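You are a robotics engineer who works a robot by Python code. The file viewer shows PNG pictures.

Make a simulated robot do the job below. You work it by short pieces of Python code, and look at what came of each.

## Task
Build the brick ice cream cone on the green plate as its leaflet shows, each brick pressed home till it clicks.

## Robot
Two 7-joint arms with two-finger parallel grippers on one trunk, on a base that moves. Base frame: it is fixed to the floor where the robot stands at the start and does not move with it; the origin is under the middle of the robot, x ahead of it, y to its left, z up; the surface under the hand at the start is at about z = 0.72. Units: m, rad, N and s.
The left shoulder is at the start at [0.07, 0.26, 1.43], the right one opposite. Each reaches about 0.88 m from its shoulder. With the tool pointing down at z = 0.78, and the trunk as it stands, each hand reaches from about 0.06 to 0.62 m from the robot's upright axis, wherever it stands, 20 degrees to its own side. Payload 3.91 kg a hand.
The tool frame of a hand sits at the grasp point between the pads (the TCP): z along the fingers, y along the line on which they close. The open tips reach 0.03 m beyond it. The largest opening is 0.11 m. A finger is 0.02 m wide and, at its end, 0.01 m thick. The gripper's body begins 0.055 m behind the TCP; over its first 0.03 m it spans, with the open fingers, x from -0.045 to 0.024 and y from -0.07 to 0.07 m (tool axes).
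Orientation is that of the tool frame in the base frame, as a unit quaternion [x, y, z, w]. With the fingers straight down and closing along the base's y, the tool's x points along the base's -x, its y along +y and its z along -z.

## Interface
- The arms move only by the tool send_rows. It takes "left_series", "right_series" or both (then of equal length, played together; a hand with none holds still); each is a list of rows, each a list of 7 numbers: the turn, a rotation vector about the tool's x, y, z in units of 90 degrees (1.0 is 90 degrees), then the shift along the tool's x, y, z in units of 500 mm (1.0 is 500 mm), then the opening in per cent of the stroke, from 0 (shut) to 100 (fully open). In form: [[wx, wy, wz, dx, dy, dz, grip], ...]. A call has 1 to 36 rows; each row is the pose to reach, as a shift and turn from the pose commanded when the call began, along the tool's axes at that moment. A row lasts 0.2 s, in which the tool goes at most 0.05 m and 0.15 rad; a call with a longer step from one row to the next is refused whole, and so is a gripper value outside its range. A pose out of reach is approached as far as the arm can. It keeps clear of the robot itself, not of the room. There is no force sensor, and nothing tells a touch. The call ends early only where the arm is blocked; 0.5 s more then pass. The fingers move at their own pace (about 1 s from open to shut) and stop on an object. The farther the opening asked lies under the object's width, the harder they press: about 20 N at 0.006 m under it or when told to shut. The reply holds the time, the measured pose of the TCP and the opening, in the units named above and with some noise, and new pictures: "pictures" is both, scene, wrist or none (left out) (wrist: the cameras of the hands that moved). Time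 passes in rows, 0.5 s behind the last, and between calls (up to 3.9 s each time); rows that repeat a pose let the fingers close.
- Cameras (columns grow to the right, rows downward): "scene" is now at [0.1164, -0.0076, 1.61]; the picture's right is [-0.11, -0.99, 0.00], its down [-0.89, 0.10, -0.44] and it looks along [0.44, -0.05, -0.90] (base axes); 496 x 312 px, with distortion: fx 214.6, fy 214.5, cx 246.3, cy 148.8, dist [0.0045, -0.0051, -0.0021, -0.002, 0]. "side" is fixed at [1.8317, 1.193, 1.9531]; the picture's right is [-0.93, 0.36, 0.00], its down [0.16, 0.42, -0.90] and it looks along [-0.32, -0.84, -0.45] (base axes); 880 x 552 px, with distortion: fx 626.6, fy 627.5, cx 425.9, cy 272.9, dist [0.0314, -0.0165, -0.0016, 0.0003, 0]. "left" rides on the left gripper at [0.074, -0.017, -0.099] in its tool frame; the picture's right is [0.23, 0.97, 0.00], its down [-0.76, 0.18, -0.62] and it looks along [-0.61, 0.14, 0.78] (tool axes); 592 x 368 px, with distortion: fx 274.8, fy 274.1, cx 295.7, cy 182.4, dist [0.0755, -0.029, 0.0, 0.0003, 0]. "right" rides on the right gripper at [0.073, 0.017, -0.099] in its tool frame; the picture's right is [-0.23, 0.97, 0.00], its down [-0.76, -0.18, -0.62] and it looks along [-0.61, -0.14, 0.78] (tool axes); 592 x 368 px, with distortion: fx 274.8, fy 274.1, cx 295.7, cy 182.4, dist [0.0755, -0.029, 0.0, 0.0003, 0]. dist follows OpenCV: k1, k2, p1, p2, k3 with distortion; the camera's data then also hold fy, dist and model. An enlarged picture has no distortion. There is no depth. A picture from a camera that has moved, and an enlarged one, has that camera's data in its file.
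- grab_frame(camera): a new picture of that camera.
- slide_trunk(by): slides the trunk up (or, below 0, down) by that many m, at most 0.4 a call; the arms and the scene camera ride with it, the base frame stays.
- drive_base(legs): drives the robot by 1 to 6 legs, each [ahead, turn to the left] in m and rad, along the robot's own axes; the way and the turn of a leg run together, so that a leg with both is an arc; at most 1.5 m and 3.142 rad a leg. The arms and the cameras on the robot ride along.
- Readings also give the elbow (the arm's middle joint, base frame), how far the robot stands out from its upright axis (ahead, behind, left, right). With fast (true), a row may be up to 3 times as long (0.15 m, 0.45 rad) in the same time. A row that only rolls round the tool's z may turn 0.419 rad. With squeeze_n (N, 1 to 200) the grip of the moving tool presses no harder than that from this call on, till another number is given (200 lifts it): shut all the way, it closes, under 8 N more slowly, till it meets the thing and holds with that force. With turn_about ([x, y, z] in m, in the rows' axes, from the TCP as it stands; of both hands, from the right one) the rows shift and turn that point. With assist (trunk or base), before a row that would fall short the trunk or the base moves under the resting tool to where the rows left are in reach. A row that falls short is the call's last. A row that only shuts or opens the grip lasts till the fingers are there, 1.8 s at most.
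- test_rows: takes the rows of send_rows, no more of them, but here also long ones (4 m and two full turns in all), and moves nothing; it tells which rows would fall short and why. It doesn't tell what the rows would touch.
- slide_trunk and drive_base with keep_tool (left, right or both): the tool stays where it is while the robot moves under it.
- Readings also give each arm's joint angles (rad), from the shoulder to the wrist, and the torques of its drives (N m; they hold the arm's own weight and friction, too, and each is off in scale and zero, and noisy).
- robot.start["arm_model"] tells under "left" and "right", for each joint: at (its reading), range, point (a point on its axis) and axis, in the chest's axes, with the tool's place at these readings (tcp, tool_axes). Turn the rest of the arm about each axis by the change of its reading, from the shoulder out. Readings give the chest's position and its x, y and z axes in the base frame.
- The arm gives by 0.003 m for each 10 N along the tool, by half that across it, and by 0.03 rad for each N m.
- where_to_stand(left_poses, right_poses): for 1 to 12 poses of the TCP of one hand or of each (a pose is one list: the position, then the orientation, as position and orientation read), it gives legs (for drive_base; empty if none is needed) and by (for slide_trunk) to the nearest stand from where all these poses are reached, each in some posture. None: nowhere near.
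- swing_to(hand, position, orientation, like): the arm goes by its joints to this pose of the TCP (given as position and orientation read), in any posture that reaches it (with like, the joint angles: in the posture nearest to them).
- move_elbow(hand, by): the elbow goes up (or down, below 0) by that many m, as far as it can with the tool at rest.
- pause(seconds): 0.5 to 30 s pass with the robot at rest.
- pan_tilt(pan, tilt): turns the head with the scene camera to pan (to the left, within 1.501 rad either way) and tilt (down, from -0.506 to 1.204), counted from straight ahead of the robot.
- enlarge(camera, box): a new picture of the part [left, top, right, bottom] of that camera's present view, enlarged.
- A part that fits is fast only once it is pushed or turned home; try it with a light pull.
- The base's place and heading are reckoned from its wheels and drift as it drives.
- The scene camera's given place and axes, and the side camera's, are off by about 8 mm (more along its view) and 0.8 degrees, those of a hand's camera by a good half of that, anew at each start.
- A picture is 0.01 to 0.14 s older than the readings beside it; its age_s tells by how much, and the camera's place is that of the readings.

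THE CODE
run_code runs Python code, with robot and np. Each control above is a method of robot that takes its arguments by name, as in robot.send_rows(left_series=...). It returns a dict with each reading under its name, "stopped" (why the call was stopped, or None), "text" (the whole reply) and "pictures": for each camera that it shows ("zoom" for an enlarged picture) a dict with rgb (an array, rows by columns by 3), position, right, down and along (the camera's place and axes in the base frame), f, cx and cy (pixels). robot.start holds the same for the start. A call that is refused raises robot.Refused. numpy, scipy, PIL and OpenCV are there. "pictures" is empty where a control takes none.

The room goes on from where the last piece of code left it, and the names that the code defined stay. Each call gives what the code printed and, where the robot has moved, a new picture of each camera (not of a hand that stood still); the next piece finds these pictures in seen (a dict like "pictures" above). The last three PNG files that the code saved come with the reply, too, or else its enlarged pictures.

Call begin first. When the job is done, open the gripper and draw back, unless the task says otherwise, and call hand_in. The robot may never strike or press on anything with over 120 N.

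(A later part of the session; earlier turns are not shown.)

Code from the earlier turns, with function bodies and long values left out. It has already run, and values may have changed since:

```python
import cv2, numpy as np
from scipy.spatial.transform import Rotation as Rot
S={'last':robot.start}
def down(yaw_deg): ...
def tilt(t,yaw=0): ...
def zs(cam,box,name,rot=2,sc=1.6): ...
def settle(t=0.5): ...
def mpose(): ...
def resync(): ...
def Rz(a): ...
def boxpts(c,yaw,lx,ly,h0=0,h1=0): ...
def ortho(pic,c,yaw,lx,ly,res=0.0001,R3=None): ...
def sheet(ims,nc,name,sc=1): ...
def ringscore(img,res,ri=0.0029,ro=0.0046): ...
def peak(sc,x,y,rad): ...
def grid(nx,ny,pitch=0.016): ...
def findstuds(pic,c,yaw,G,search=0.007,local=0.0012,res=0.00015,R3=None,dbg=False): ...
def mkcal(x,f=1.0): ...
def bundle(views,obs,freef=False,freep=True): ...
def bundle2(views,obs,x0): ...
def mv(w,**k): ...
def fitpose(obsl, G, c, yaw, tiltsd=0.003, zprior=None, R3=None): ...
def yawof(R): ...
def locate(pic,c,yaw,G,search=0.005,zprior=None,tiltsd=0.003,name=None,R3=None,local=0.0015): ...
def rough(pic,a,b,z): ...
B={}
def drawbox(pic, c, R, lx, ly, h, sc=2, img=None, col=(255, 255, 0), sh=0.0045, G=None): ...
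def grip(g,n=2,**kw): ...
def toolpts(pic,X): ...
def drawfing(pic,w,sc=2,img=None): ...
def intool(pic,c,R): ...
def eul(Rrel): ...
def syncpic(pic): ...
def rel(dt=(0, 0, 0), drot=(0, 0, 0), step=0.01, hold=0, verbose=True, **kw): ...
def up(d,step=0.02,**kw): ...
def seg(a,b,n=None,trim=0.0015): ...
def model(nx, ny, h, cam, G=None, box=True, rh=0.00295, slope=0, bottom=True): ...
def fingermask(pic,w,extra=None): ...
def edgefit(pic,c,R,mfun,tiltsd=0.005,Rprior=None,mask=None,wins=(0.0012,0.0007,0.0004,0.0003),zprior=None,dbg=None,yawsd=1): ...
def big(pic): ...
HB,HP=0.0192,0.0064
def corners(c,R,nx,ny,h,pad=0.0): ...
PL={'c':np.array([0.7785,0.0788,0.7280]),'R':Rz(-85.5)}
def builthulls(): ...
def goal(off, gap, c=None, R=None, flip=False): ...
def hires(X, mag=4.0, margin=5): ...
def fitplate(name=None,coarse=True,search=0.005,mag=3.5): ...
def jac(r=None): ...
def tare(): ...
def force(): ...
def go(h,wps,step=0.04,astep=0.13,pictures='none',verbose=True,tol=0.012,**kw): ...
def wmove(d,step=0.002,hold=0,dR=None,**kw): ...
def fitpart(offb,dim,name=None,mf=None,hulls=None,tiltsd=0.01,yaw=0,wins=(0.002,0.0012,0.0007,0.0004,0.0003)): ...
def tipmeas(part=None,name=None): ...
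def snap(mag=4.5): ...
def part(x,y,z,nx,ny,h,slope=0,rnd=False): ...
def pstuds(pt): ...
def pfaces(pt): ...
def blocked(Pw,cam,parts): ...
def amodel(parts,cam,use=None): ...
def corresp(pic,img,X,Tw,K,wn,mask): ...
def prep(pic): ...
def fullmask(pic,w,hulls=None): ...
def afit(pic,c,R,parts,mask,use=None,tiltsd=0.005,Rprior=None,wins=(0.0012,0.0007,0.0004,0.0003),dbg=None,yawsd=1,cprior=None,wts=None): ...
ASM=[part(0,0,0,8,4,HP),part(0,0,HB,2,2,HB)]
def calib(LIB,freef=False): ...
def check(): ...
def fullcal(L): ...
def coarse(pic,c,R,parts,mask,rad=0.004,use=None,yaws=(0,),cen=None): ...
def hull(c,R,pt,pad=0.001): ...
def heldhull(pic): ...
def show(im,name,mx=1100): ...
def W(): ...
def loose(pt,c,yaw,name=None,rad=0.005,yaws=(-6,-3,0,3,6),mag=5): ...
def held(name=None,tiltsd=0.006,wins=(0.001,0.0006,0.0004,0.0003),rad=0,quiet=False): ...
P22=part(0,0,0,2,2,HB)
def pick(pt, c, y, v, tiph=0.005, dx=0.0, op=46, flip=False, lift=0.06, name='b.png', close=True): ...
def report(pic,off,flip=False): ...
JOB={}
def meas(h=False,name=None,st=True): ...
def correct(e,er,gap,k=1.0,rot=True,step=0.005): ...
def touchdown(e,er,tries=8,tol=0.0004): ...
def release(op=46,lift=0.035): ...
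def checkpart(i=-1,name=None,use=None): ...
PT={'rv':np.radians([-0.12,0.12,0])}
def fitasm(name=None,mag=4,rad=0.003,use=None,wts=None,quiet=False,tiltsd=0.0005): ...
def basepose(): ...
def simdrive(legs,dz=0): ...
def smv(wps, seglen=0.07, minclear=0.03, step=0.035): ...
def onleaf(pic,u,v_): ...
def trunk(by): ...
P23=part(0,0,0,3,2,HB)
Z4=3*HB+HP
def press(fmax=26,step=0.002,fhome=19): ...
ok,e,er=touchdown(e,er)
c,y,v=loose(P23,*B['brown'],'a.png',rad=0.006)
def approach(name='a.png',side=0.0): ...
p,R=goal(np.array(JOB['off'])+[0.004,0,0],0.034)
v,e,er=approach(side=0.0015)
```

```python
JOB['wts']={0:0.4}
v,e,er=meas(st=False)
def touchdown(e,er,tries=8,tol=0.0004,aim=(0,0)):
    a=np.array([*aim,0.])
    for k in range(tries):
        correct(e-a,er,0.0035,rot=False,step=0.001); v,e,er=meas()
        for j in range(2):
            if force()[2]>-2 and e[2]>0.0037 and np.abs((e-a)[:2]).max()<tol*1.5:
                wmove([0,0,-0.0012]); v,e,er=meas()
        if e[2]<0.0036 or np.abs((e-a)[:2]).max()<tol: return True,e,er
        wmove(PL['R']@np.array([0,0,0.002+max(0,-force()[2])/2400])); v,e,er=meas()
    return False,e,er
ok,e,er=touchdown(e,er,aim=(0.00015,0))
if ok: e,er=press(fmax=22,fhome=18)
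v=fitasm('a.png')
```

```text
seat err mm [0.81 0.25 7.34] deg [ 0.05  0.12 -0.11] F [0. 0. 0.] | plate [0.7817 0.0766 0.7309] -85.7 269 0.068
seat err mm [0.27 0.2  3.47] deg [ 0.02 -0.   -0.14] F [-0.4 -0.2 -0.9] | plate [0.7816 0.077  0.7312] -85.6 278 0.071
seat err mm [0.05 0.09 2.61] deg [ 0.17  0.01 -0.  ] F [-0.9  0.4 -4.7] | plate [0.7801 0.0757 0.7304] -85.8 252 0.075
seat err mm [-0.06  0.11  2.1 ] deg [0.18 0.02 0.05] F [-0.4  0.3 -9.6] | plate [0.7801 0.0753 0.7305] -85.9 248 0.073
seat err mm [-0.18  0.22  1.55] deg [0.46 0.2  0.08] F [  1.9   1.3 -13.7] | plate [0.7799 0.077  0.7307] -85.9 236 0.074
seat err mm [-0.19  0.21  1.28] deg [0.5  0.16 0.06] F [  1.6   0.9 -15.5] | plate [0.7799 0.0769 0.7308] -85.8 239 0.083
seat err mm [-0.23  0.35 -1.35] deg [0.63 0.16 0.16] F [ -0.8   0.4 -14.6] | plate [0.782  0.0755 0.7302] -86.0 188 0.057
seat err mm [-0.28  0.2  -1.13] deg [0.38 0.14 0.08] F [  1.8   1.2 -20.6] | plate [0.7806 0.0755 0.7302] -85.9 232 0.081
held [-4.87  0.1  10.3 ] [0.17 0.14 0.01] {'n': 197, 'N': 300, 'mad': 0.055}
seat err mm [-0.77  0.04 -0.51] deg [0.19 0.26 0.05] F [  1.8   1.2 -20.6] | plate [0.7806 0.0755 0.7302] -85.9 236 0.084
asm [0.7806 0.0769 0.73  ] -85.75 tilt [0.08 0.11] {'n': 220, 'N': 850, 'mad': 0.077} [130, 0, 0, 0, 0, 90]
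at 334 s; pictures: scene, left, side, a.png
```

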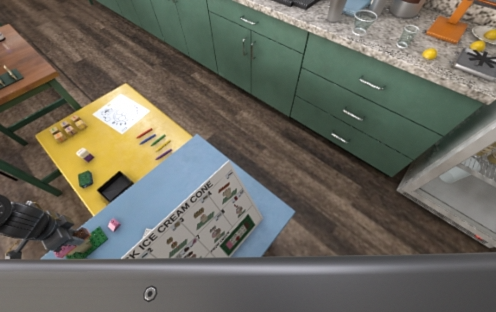

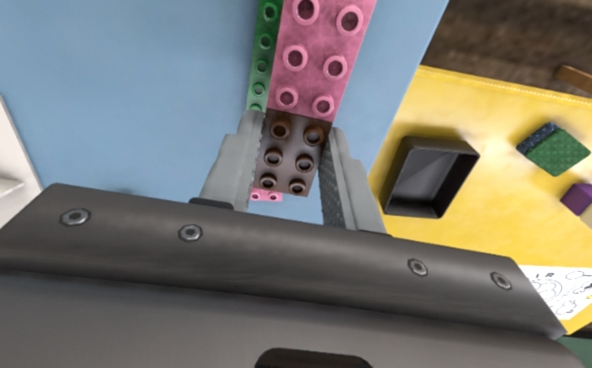

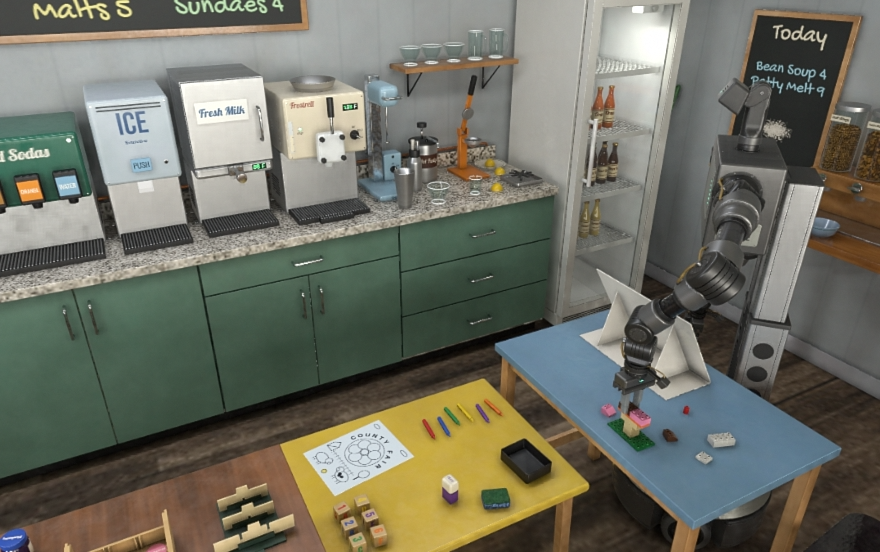

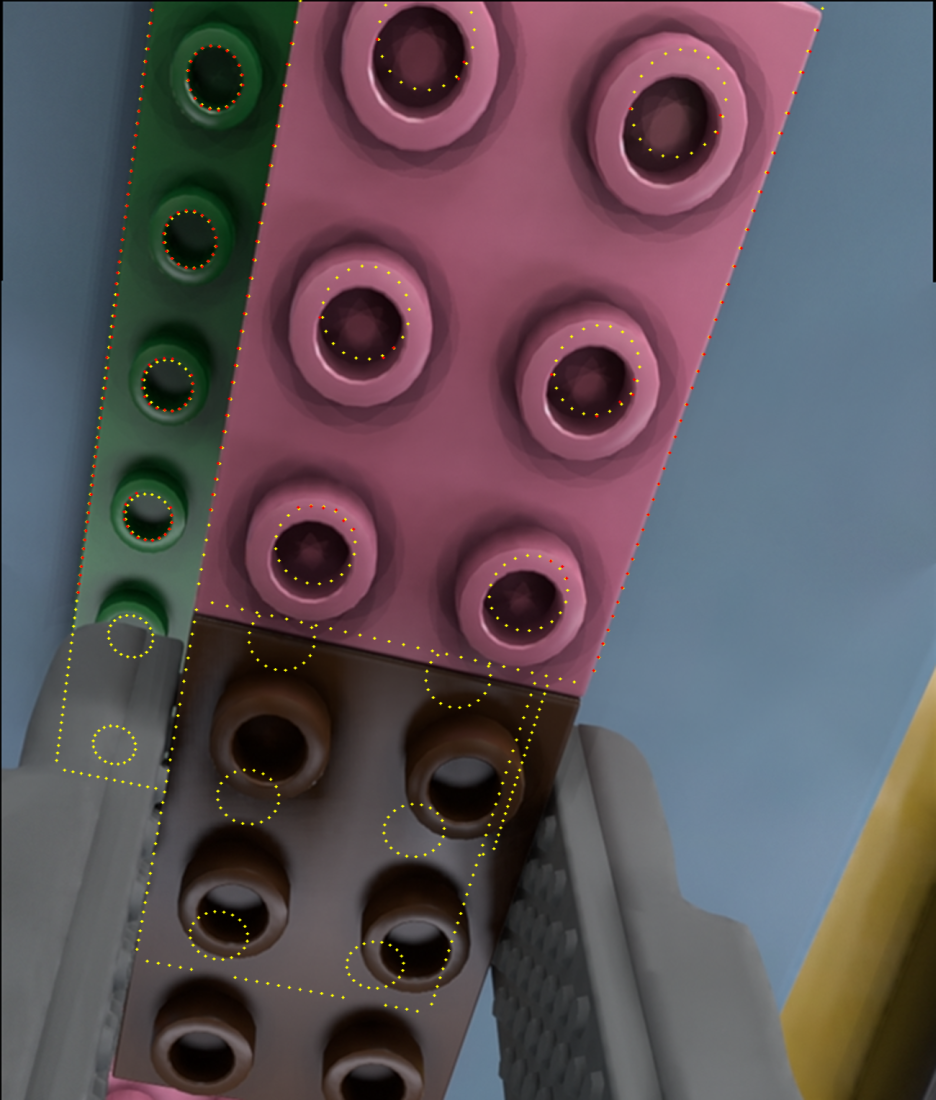

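```python
zs('side',[560,370,707,462],'a.png',0,1.3)
release(); grip(90)
smv([([0.775,0.09,0.88],down(-85.7))]); settle()
PL.update(c=np.array([0.781,0.0768,0.7303]),R=Rz(-85.8))
v=fitasm('b.png'); checkpart(5); checkpart(6)
zs('side',[560,370,707,462],'c.png',0,1.3)
```

```text
grip 46 width 0.0509 None
left at [0.7825 0.0584 0.8593] err mm [ 0.8 -0.7 -0.2] rot err deg [ 0.03 -0.36 -0.24] w 0.0509 t 337.9
  q [0.73, 1.492, -1.562, 1.845, -0.766, -0.264, 1.045] elbow [0.714, 0.2097, 1.2926] clear palm 0.162 base [0.2091, -0.1899, -0.736] chest z 1.3386
grip 90 width 0.0988 None
at [0.7753, 0.089, 0.8804]
  q [0.71, 1.588, -1.566, 1.888, -0.733, -0.229, 1.004] elbow [0.7013, 0.2302, 1.3212] clear palm 0.162 base [0.2091, -0.1899, -0.736] chest z 1.3386
asm [0.7818 0.076  0.7304] -85.88 tilt [ 0.1  -0.04] {'n': 714, 'N': 890, 'mad': 0.088} [313, 0, 0, 0, 26, 177, 198]
asm [0.7816 0.0769 0.7312] -85.89 tilt [0.05 0.02] {'n': 552, 'N': 631, 'mad': 0.091} [364, 0, 0, 0, 0, 0, 188]
part 5 off by mm [ 1.15 -0.03 -0.21] deg [0.32 0.89 0.18] {'n': 253, 'N': 253, 'mad': 0.032}
asm [0.7817 0.0768 0.7303] -85.87 tilt [0.14 0.15] {'n': 485, 'N': 678, 'mad': 0.06} [360, 0, 0, 0, 16, 109]
part 6 off by mm [ 0.45 -0.3   0.87] deg [0.4  0.19 0.03] {'n': 201, 'N': 206, 'mad': 0.032}
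at 341 s; pictures: scene, left, side, a.png, b.png, c.png
```

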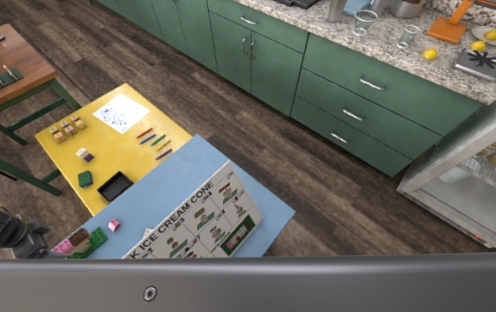

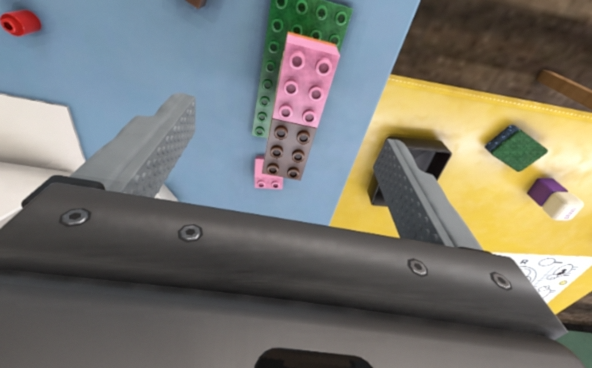

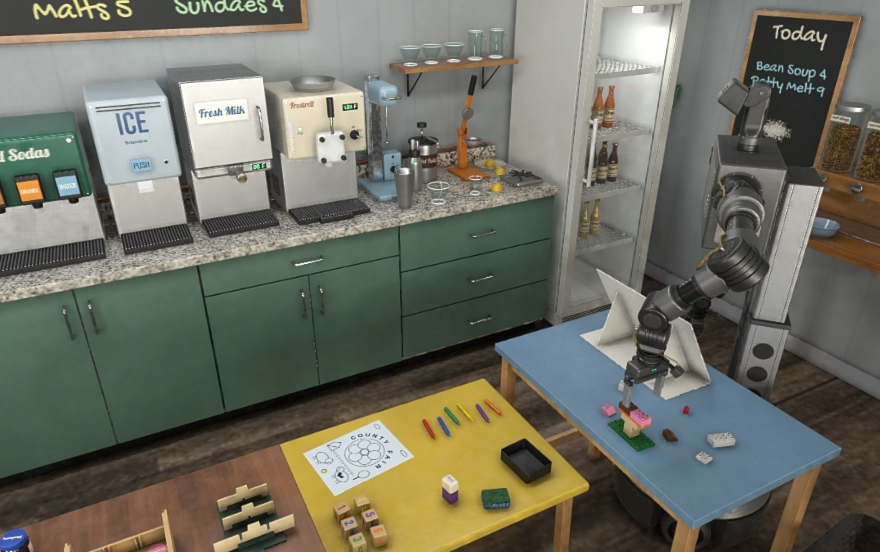

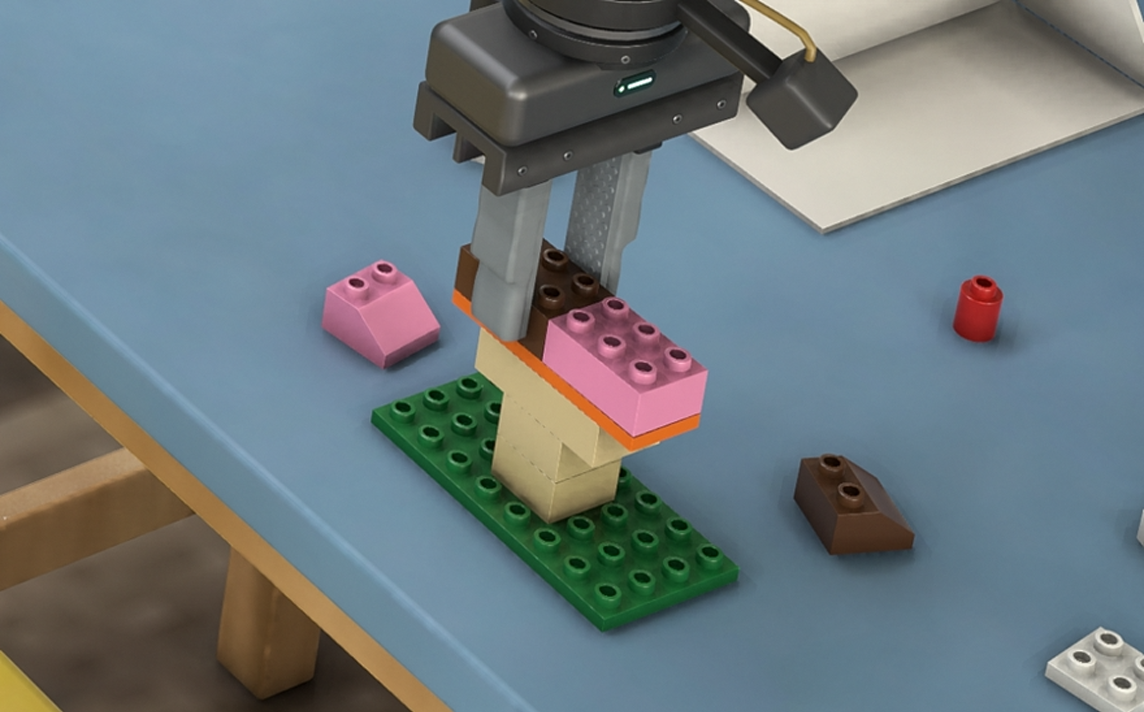

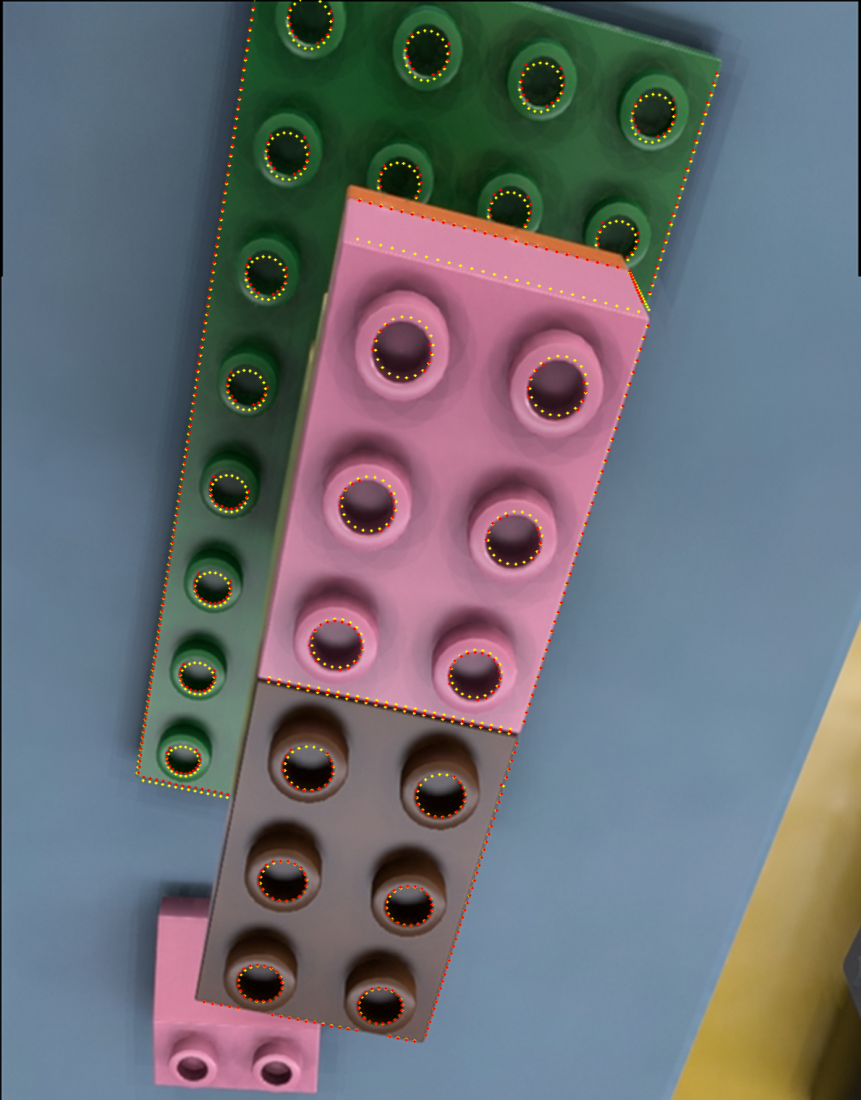

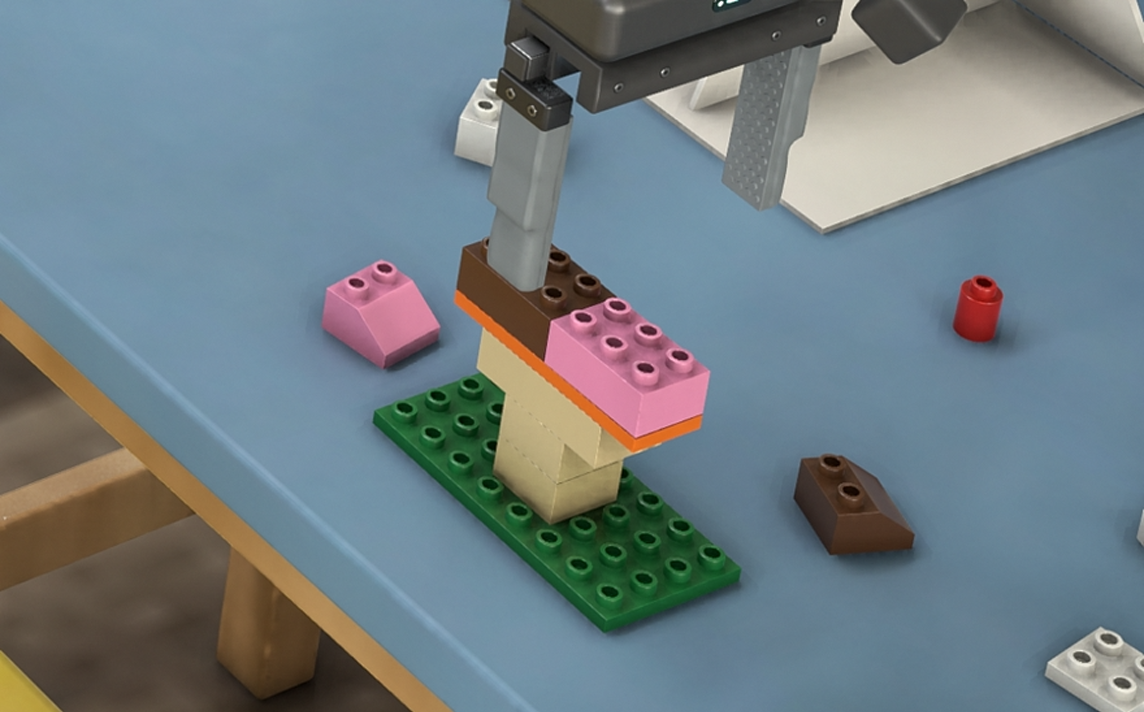

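```python
def lean(name=None,groups=None):
    settle(); v=hires(np.vstack([hull(PL['c'],PL['R'],a,0.006) for a in ASM]),4.5); mk=fullmask(v,W())
    c,R=coarse(v,PL['c'],PL['R'],ASM,mk,0.004,[0]); c,R=afit(v,c,R,ASM,mk,use=[0],tiltsd=0.001,Rprior=Rot.from_rotvec(PT['rv']).as_matrix()@Rz(yawof(R))); PL.update(c=c,R=R)
    print('plate',c.round(4),round(yawof(R),2),np.degrees(R[:2,2]).round(2),S['fit'])
    im=big(v)
    for g in groups or [[i] for i in range(1,len(ASM))]:
        try:
            o=np.mean([ASM[i]['o'] for i in g],0); sub=[dict(a,o=a['o']-o) for a in ASM]; c0=c+R@o
            c1,R1=coarse(v,c0,R,sub,mk,0.0015,g) if len(g)>1 else (c0,R)
            c1,R1=afit(v,c1,R1,sub,mk,use=g,tiltsd=0.02,yawsd=0.005,Rprior=R,dbg=im,cprior=(c0,np.array([0.0003,0.003,0.003])))
            print(g,'off mm',(R.T@(c1-c0)*1e3).round(2),'deg',np.degrees(Rot.from_matrix(R.T@R1).as_rotvec()).round(2),S['fit'])
        except Exception as ex: print(g,'no fit')
    if name: show(np.ascontiguousarray(big(v)[::-1,::-1]),name,1400)
    return v
smv([([0.76,0.09,0.88],down(-30)),([0.725,0.08,0.86],tilt(8,4)),([0.705,0.08,0.835],tilt(15,4))])
v=lean('a.png',[[1],[2],[3],[4,5,6]])
```

```text
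at [0.7622, 0.0909, 0.8794]
  q [0.667, 1.595, -1.555, 1.927, -0.71, -0.262, 1.995] elbow [0.7027, 0.2339, 1.3224] clear cam 0.16 base [0.2091, -0.1899, -0.736] chest z 1.3386
at [0.7273, 0.0812, 0.8598]
  q [0.559, 1.573, -1.639, 2.058, -0.464, -0.548, 2.573] elbow [0.7018, 0.2319, 1.3137] clear cam 0.097 base [0.2091, -0.1899, -0.736] chest z 1.3386
at [0.7083, 0.0808, 0.8332]
  q [0.445, 1.506, -1.733, 2.065, -0.131, -0.738, 2.429] elbow [0.7003, 0.2269, 1.2892] clear wrist 0.084 base [0.2092, -0.1899, -0.736] chest z 1.3398
plate [0.7806 0.0783 0.7328] -85.87 [0.04 0.18] {'n': 687, 'N': 688, 'mad': 0.054}
[1] off mm [ 0.1  -0.32  0.6 ] deg [-1.22  0.28  0.02] {'n': 75, 'N': 76, 'mad': 0.027}
[2] off mm [ 0.28 -0.38  0.51] deg [ 0.53  0.35 -0.01] {'n': 83, 'N': 84, 'mad': 0.028}
[3] off mm [ 0.51  0.23 -0.31] deg [-0.83  0.5  -0.02] {'n': 138, 'N': 138, 'mad': 0.046}
[4, 5, 6] off mm [ 0.71  0.01 -0.01] deg [-0.53  0.43 -0.47] {'n': 527, 'N': 711, 'mad': 0.071}
at 348 s; pictures: scene, left, side, a.png
```

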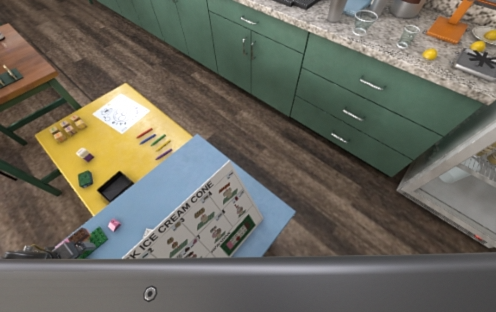

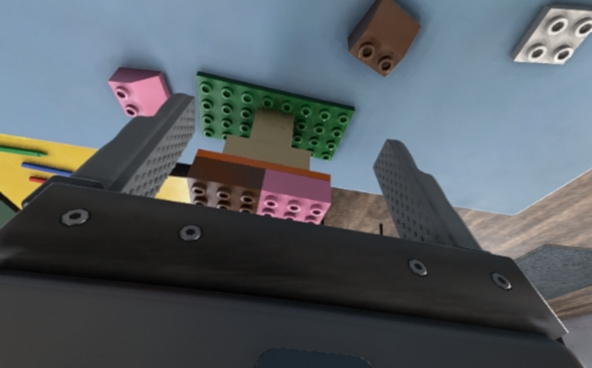

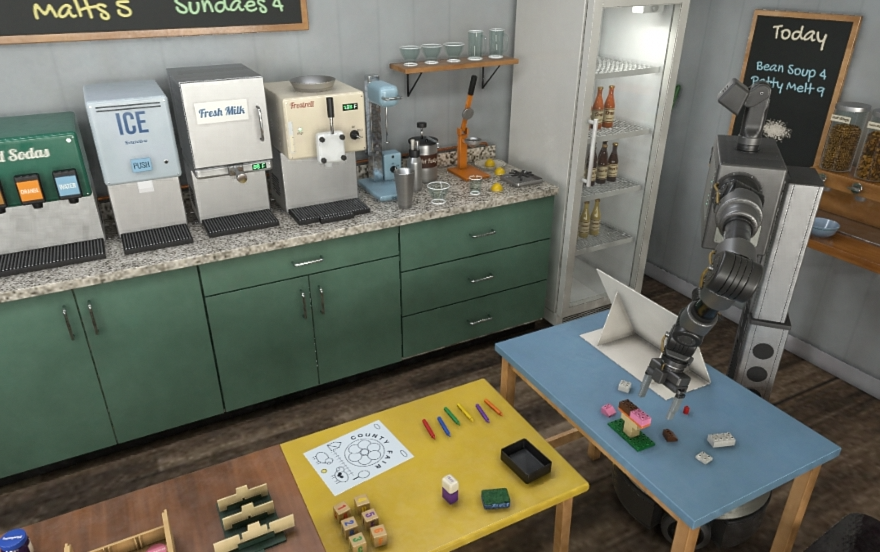

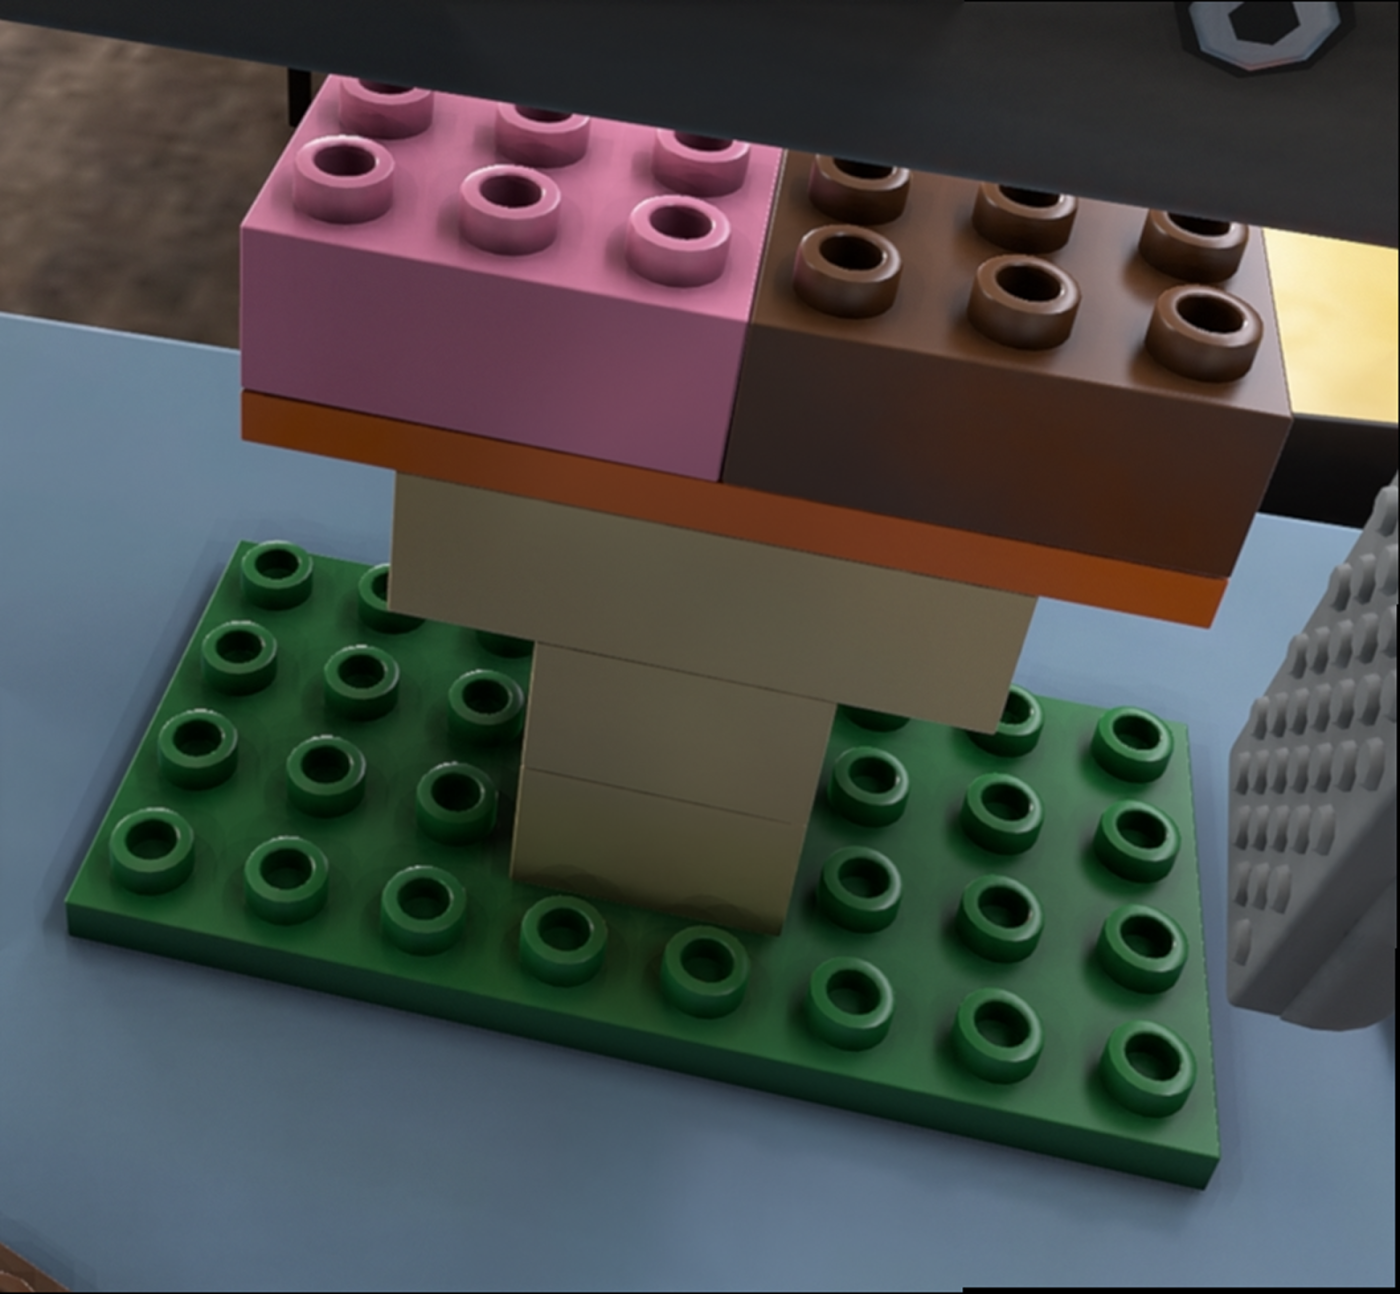

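```python
smv([([0.71,0.08,0.87],tilt(8,4)),([0.74,0.05,0.89],down(-60)),([0.75,-0.06,0.88],down(-120)),([0.69,-0.10,0.81],down(-143))]); grip(60); settle()
PL.update(c=np.array([0.7812,0.0768,0.7304]))
c,y,v=loose(P22,[0.665,-0.112,0.743],-143,'a.png',rad=0.01,yaws=range(-15,16,3))
```

```text
at [0.7114, 0.0822, 0.8699]
  q [0.532, 1.6, -1.639, 2.122, -0.438, -0.588, 2.571] elbow [0.694, 0.2365, 1.3224] clear cam 0.083 base [0.2091, -0.1899, -0.736] chest z 1.3388
at [0.7409, 0.0489, 0.8895]
  q [0.634, 1.555, -1.447, 2.047, -0.822, -0.354, 1.599] elbow [0.7046, 0.2261, 1.3106] clear palm 0.12 base [0.2091, -0.1899, -0.736] chest z 1.3388
at [0.7501, -0.0608, 0.8806]
  q [0.853, 1.283, -1.461, 2.026, -1.11, -0.422, 0.833] elbow [0.7482, 0.1524, 1.2481] clear palm 0.116 base [0.2091, -0.1899, -0.736] chest z 1.3351
at [0.6891, -0.1011, 0.8093]
  q [0.73, 1.08, -1.534, 1.972, -1.002, -0.607, 0.508] elbow [0.7533, 0.1038, 1.1879] clear wrist 0.07 base [0.2091, -0.1899, -0.736] chest z 1.3352
grip 60 width 0.0658 None
loose [ 0.6626 -0.1084  0.7434] -142.81 in tool [-25.   -9.2  64.4] {'n': 234, 'N': 242, 'mad': 0.031}
at 358 s; pictures: scene, left, side, a.png
```

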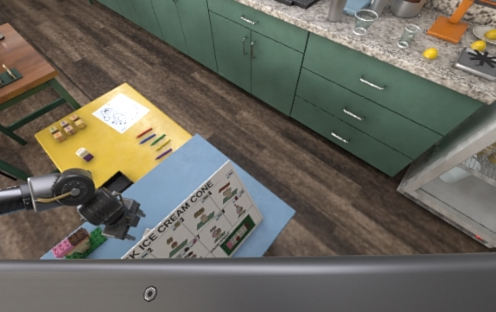

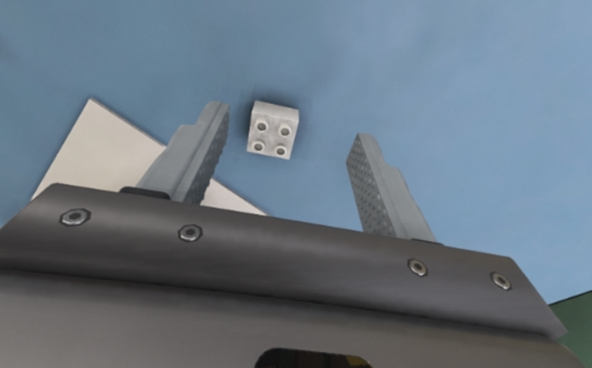

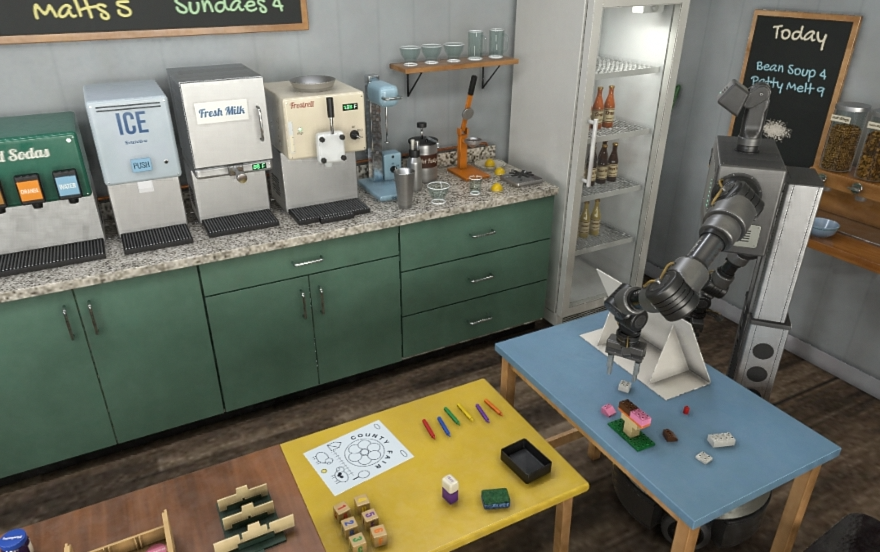

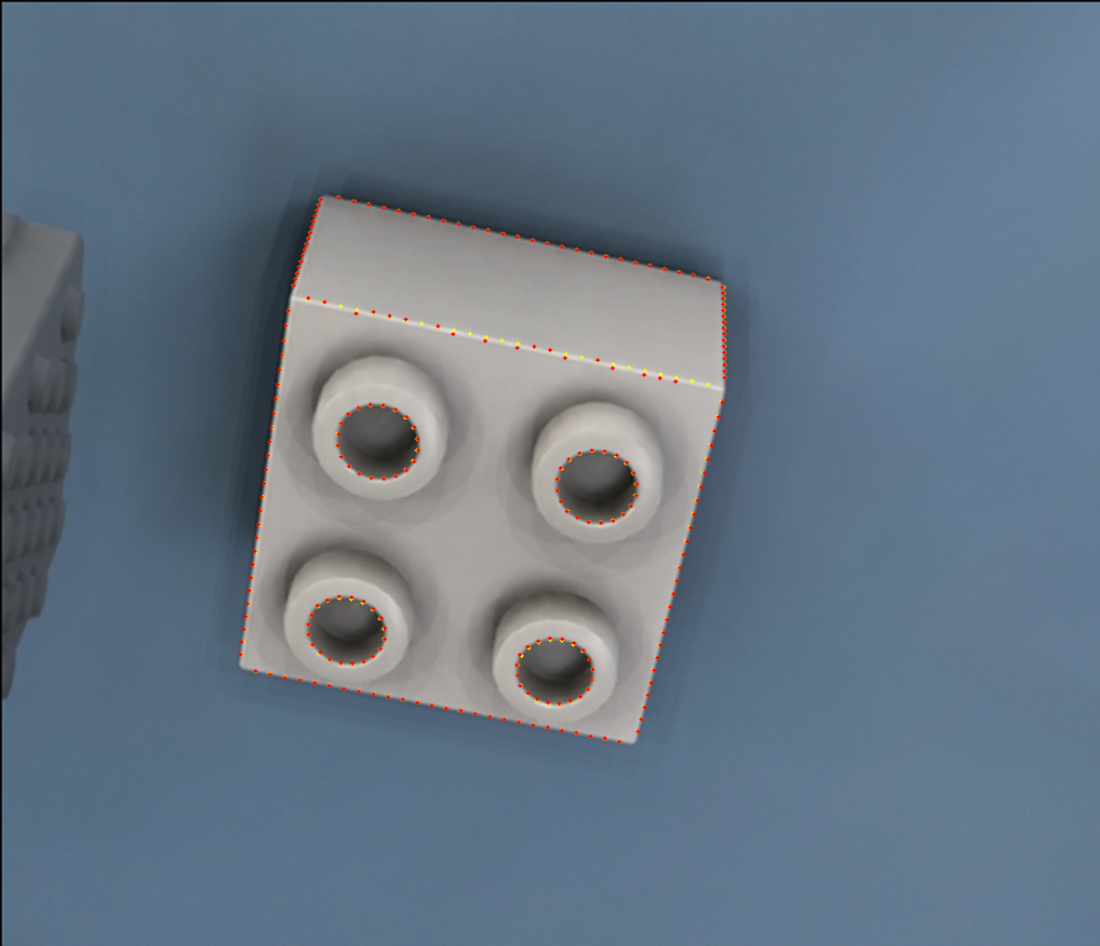

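```python
pick(P22,c,y,v,lift=0.04)
def meas(h=False,name=None,st=True):
    if st: settle()
    v=fitasm(name,quiet=True,use=JOB['use'],tiltsd=JOB.get('tiltsd',0.004),mag=4.5); ft=dict(S['fit'])
    if h: held()
    e,er=report(v,JOB['off'],JOB.get('flip',False)); top=PL['c']+PL['R']@np.array(JOB['off'])
    tl=Rz(yawof(PL['R'])).T@PL['R'][:,2]
    print('seat err mm',(e*1e3).round(2),'deg',er.round(2),'F',(Rz(-85.8).T@force()).round(1),'| seat',top.round(4),round(yawof(PL['R']),1),'lean',np.degrees(tl[:2]).round(2),ft['n'],ft['mad']); S['fit']=ft; return v,e,er
Z5=Z4+HB
JOB.clear(); JOB.update(off=(0,0,Z5+HB),use=[4,5,6])
p,R=goal(JOB['off'],0.028)
smv([([0.72,-0.09,0.86],down(-130)),([0.76,-0.03,0.90],down(-95)),([p[0],p[1],0.90],R),(p,R)])
v,e,er=approach()
```

```text
grip 46 width 0.0506 None
left at [ 0.6646 -0.1079  0.7812] err mm [ 2.   0.5 -0.2] rot err deg [-0.11 -0.4   0.  ] w 0.0506 t 359.5
  q [0.663, 1.021, -1.552, 1.943, -0.932, -0.677, 0.497] elbow [0.7446, 0.0941, 1.1591] clear wrist 0.044 base [0.2091, -0.1899, -0.736] chest z 1.3351
loose [ 0.6628 -0.1083  0.7439] -142.7 in tool [-1.4 -0.1 38. ] {'n': 242, 'N': 242, 'mad': 0.047}
left at [ 0.6638 -0.1075  0.7582] err mm [1.  0.8 1. ] rot err deg [-0.07  0.22 -0.33] w 0.0506 t 361.0
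  q [0.627, 0.99, -1.555, 1.859, -0.857, -0.66, 0.415] elbow [0.7391, 0.09, 1.1477] clear palm 0.051 base [0.2091, -0.1899, -0.736] chest z 1.3351
loose [ 0.6621 -0.1101  0.7437] -142.77 in tool [-0.4  0.4 13.4] {'n': 236, 'N': 236, 'mad': 0.038}
  q [0.625, 0.988, -1.555, 1.857, -0.855, -0.661, 0.414] elbow [0.7358, 0.0887, 1.1426] clear palm 0.05 base [0.2091, -0.1899, -0.736] chest z 1.3351
loose [ 0.6629 -0.1095  0.7429] -142.63 in tool [ 0.4  0.4 12.3] {'n': 236, 'N': 236, 'mad': 0.045}
  pick err [ 0.5 -0.  -1. ] F [-0.3 -0.1 -1.7]
  q [0.627, 0.979, -1.555, 1.85, -0.866, -0.667, 0.429] elbow [0.7375, 0.0891, 1.1444] clear palm 0.049 base [0.2091, -0.1899, -0.736] chest z 1.3351
loose [ 0.6619 -0.1084  0.7436] -142.72 in tool [ 0.1 -1.7 11.2] {'n': 236, 'N': 236, 'mad': 0.046}
  pick err [-0.9  1.4  0.1] F [-0.2 -0.3 -0.8]
  q [0.618, 0.99, -1.557, 1.857, -0.838, -0.67, 0.403] elbow [0.7372, 0.0906, 1.1456] clear palm 0.049 base [0.2091, -0.1899, -0.736] chest z 1.3363
loose [ 0.663  -0.1094  0.7438] -142.79 in tool [ 0.4  0.5 11.1] {'n': 236, 'N': 236, 'mad': 0.046}
  pick err [ 0.7 -0.2  0.2] F [-0.3 -0.1 -0.8]
grip 30.09090909090909 width 0.0328 None
grip 0 width 0.0306 None
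left at [ 0.6635 -0.107   0.7656] err mm [1.2 2.1 0.7] rot err deg [ 0.11 -0.    0.01] w 0.0306 t 366.9
  q [0.63, 1.007, -1.55, 1.89, -0.867, -0.672, 0.428] elbow [0.7395, 0.0939, 1.1524] clear wrist 0.048 base [0.2091, -0.1899, -0.736] chest z 1.3363
left at [ 0.6644 -0.1067  0.7959] err mm [2.1 2.4 1. ] rot err deg [0.22 0.04 0.01] w 0.0306 t 367.8
  q [0.674, 1.04, -1.531, 1.988, -0.974, -0.677, 0.529] elbow [0.7439, 0.0991, 1.1635] clear wrist 0.043 base [0.2091, -0.1899, -0.736] chest z 1.3363
held [ 0.23  0.26 11.82] [ 0.39  0.16 -0.18] {'n': 180, 'N': 236, 'mad': 0.026}
width 0.0306
at [0.7214, -0.0903, 0.8607]
  q [0.822, 1.176, -1.473, 2.035, -1.127, -0.496, 0.757] elbow [0.7578, 0.1253, 1.2222] clear palm 0.097 base [0.2091, -0.1899, -0.736] chest z 1.3387
at [0.7588, -0.0282, 0.901]
  q [0.813, 1.377, -1.4, 2.032, -1.105, -0.361, 1.199] elbow [0.7365, 0.1768, 1.2696] clear palm 0.118 base [0.2091, -0.1899, -0.736] chest z 1.3387
at [0.7842, 0.0799, 0.8985]
  q [0.681, 1.602, -1.45, 1.911, -0.817, -0.213, 1.023] elbow [0.7015, 0.2326, 1.3254] clear palm 0.162 base [0.2091, -0.1899, -0.736] chest z 1.3387
at [0.7819, 0.0808, 0.8723]
  q [0.639, 1.555, -1.484, 1.855, -0.744, -0.225, 0.997] elbow [0.7089, 0.2274, 1.3091] clear palm 0.165 base [0.2091, -0.1899, -0.736] chest z 1.3387
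held [ 0.29  0.27 11.72] [ 0.4   0.05 -0.13] {'n': 180, 'N': 236, 'mad': 0.043}
seat err mm [-3.72  1.63 25.8 ] deg [-0.11 -0.66 -0.26] F [0. 0. 0.] | seat [0.7801 0.0768 0.8343] -85.8 lean [0.52 0.05] 230 0.04
seat err mm [ 2.67  0.11 12.43] deg [-0.19 -0.11  0.17] F [ 0.6 -0.2  0.3] | seat [0.7812 0.077  0.834 ] -85.8 lean [ 0.49 -0.  ] 190 0.071
seat err mm [-1.35 -0.36  5.7 ] deg [0.21 0.05 0.17] F [ 0.1 -0.2  1.2] | seat [0.7802 0.0768 0.8326] -85.8 lean [ 0.81 -0.01] 314 0.052
at 378 s; pictures: scene, left, side, b.png, a.png
```

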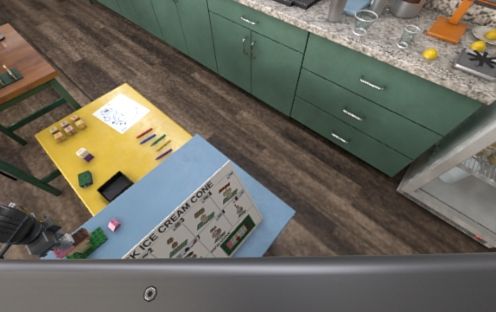

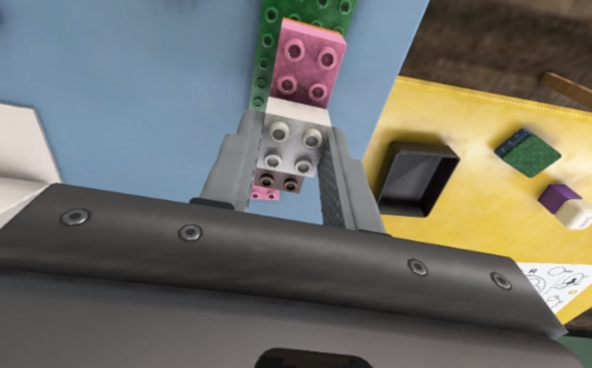

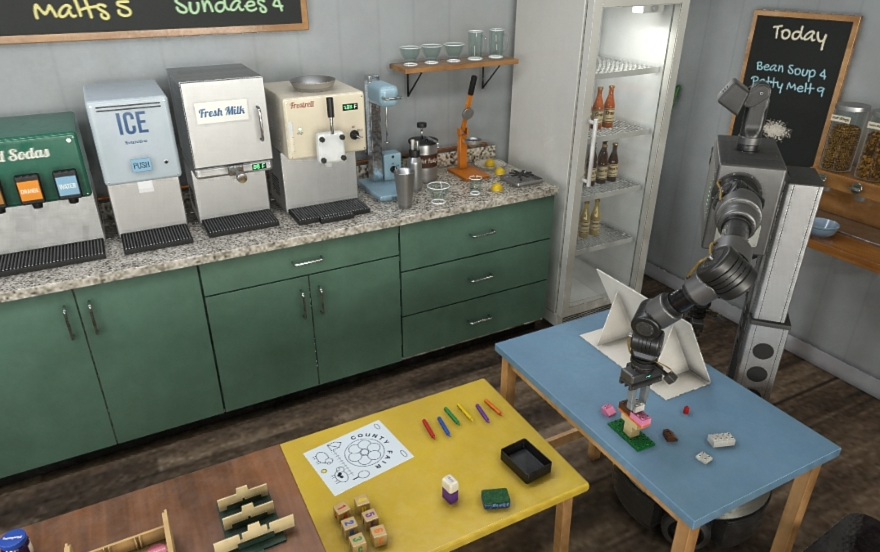

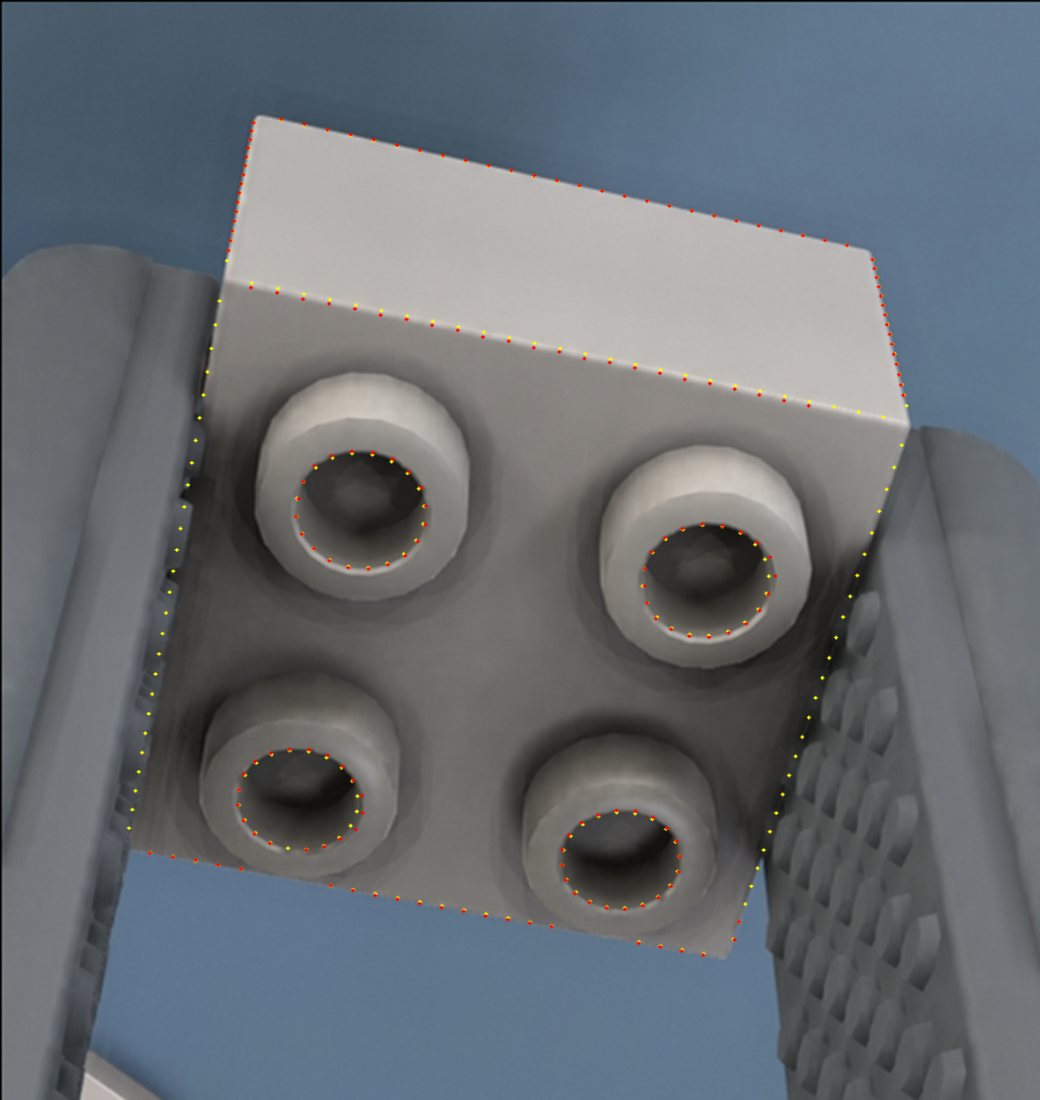

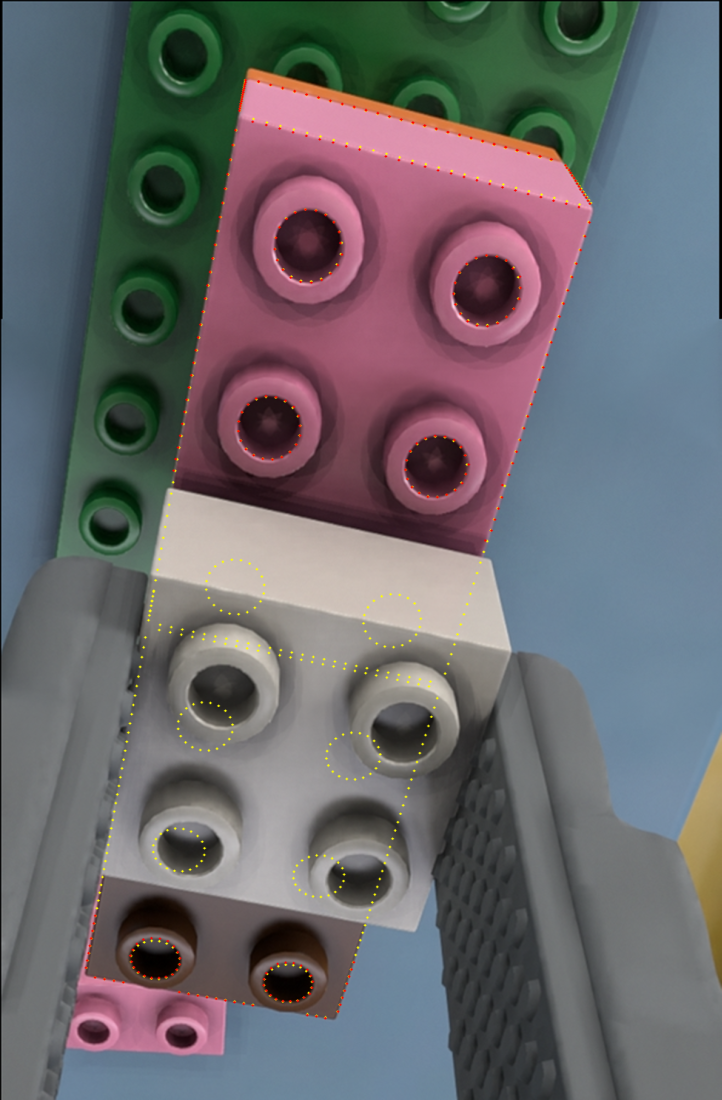

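```python
def touchdown(e,er,tries=10,tol=0.0004,aim=(0,0)):
    a=np.array([*aim,0.])
    for k in range(tries):
        correct(e-a,er,0.0035,k=0.8,rot=False,step=0.001); v,e,er=meas()
        for j in range(2):
            if force()[2]>-2 and e[2]>0.0033 and np.abs((e-a)[:2]).max()<tol*1.5:
                wmove([0,0,-0.0012]); v,e,er=meas()
        if np.abs((e-a)[:2]).max()<tol or (e[2]<0.0034 and np.abs((e-a)[:2]).max()<2*tol): return True,e,er
        wmove(PL['R']@np.array([0,0,0.002+max(0,-force()[2])/2400])); v,e,er=meas()
    return False,e,er
ok,e,er=touchdown(e,er,aim=(0.0002,0))
if ok: e,er=press(fmax=24,fhome=23)
```

```text
seat err mm [ 0.66 -0.9   5.3 ] deg [0.25 0.08 0.18] F [ 0.1 -0.  -1.9] | seat [0.781  0.0759 0.8332] -85.7 lean [ 0.82 -0.06] 262 0.049
seat err mm [ 0.41 -0.74  7.45] deg [0.21 0.08 0.19] F [ 0.4  0.3 -2.8] | seat [0.7809 0.077  0.8336] -85.8 lean [0.8  0.01] 256 0.049
seat err mm [0.01 0.03 3.31] deg [0.16 0.13 0.06] F [ 0.   0.  -2.7] | seat [0.78   0.0753 0.8326] -85.6 lean [ 0.66 -0.01] 314 0.05
seat err mm [-0.01  0.05  3.2 ] deg [ 0.36  0.35 -0.01] F [-0.3  0.8 -5.5] | seat [0.7804 0.0767 0.8333] -85.6 lean [0.45 0.15] 315 0.053
seat err mm [-0.    0.05  2.89] deg [ 0.39  0.37 -0.  ] F [-0.3  0.5 -6.7] | seat [0.7804 0.0767 0.8333] -85.6 lean [0.46 0.14] 311 0.052
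seat err mm [0.01 0.06 2.4 ] deg [0.43 0.42 0.01] F [  0.3   0.8 -11.9] | seat [0.7808 0.0767 0.8334] -85.6 lean [0.51 0.13] 313 0.048
seat err mm [-0.    0.07  0.04] deg [0.43 0.42 0.  ] F [  0.1   1.2 -10.4] | seat [0.7806 0.0769 0.8327] -85.6 lean [0.38 0.15] 316 0.059
seat err mm [ 0.    0.07 -0.04] deg [0.38 0.34 0.01] F [  0.5   1.4 -15.7] | seat [0.7806 0.0768 0.8327] -85.6 lean [0.39 0.13] 317 0.046
seat err mm [ 0.02  0.08 -0.1 ] deg [0.27 0.26 0.02] F [  1.4   2.3 -20.6] | seat [0.7806 0.0768 0.8327] -85.6 lean [0.46 0.12] 312 0.049
seat err mm [-0.    0.11 -0.37] deg [0.4  0.16 0.06] F [  2.1   2.6 -26.5] | seat [0.7801 0.076  0.8319] -85.6 lean [0.64 0.13] 313 0.049
held [ 0.37  0.26 11.6 ] [ 0.43 -0.31 -0.13] {'n': 179, 'N': 236, 'mad': 0.037}
seat err mm [ 0.05  0.08 -0.24] deg [ 0.34 -0.19  0.07] F [  2.1   2.6 -26.5] | seat [0.7801 0.076  0.8319] -85.6 lean [0.62 0.11] 314 0.048
at 388 s; pictures: scene, left, side, 1795_zoom.png, 1798_zoom.png, 1799_zoom.png
```

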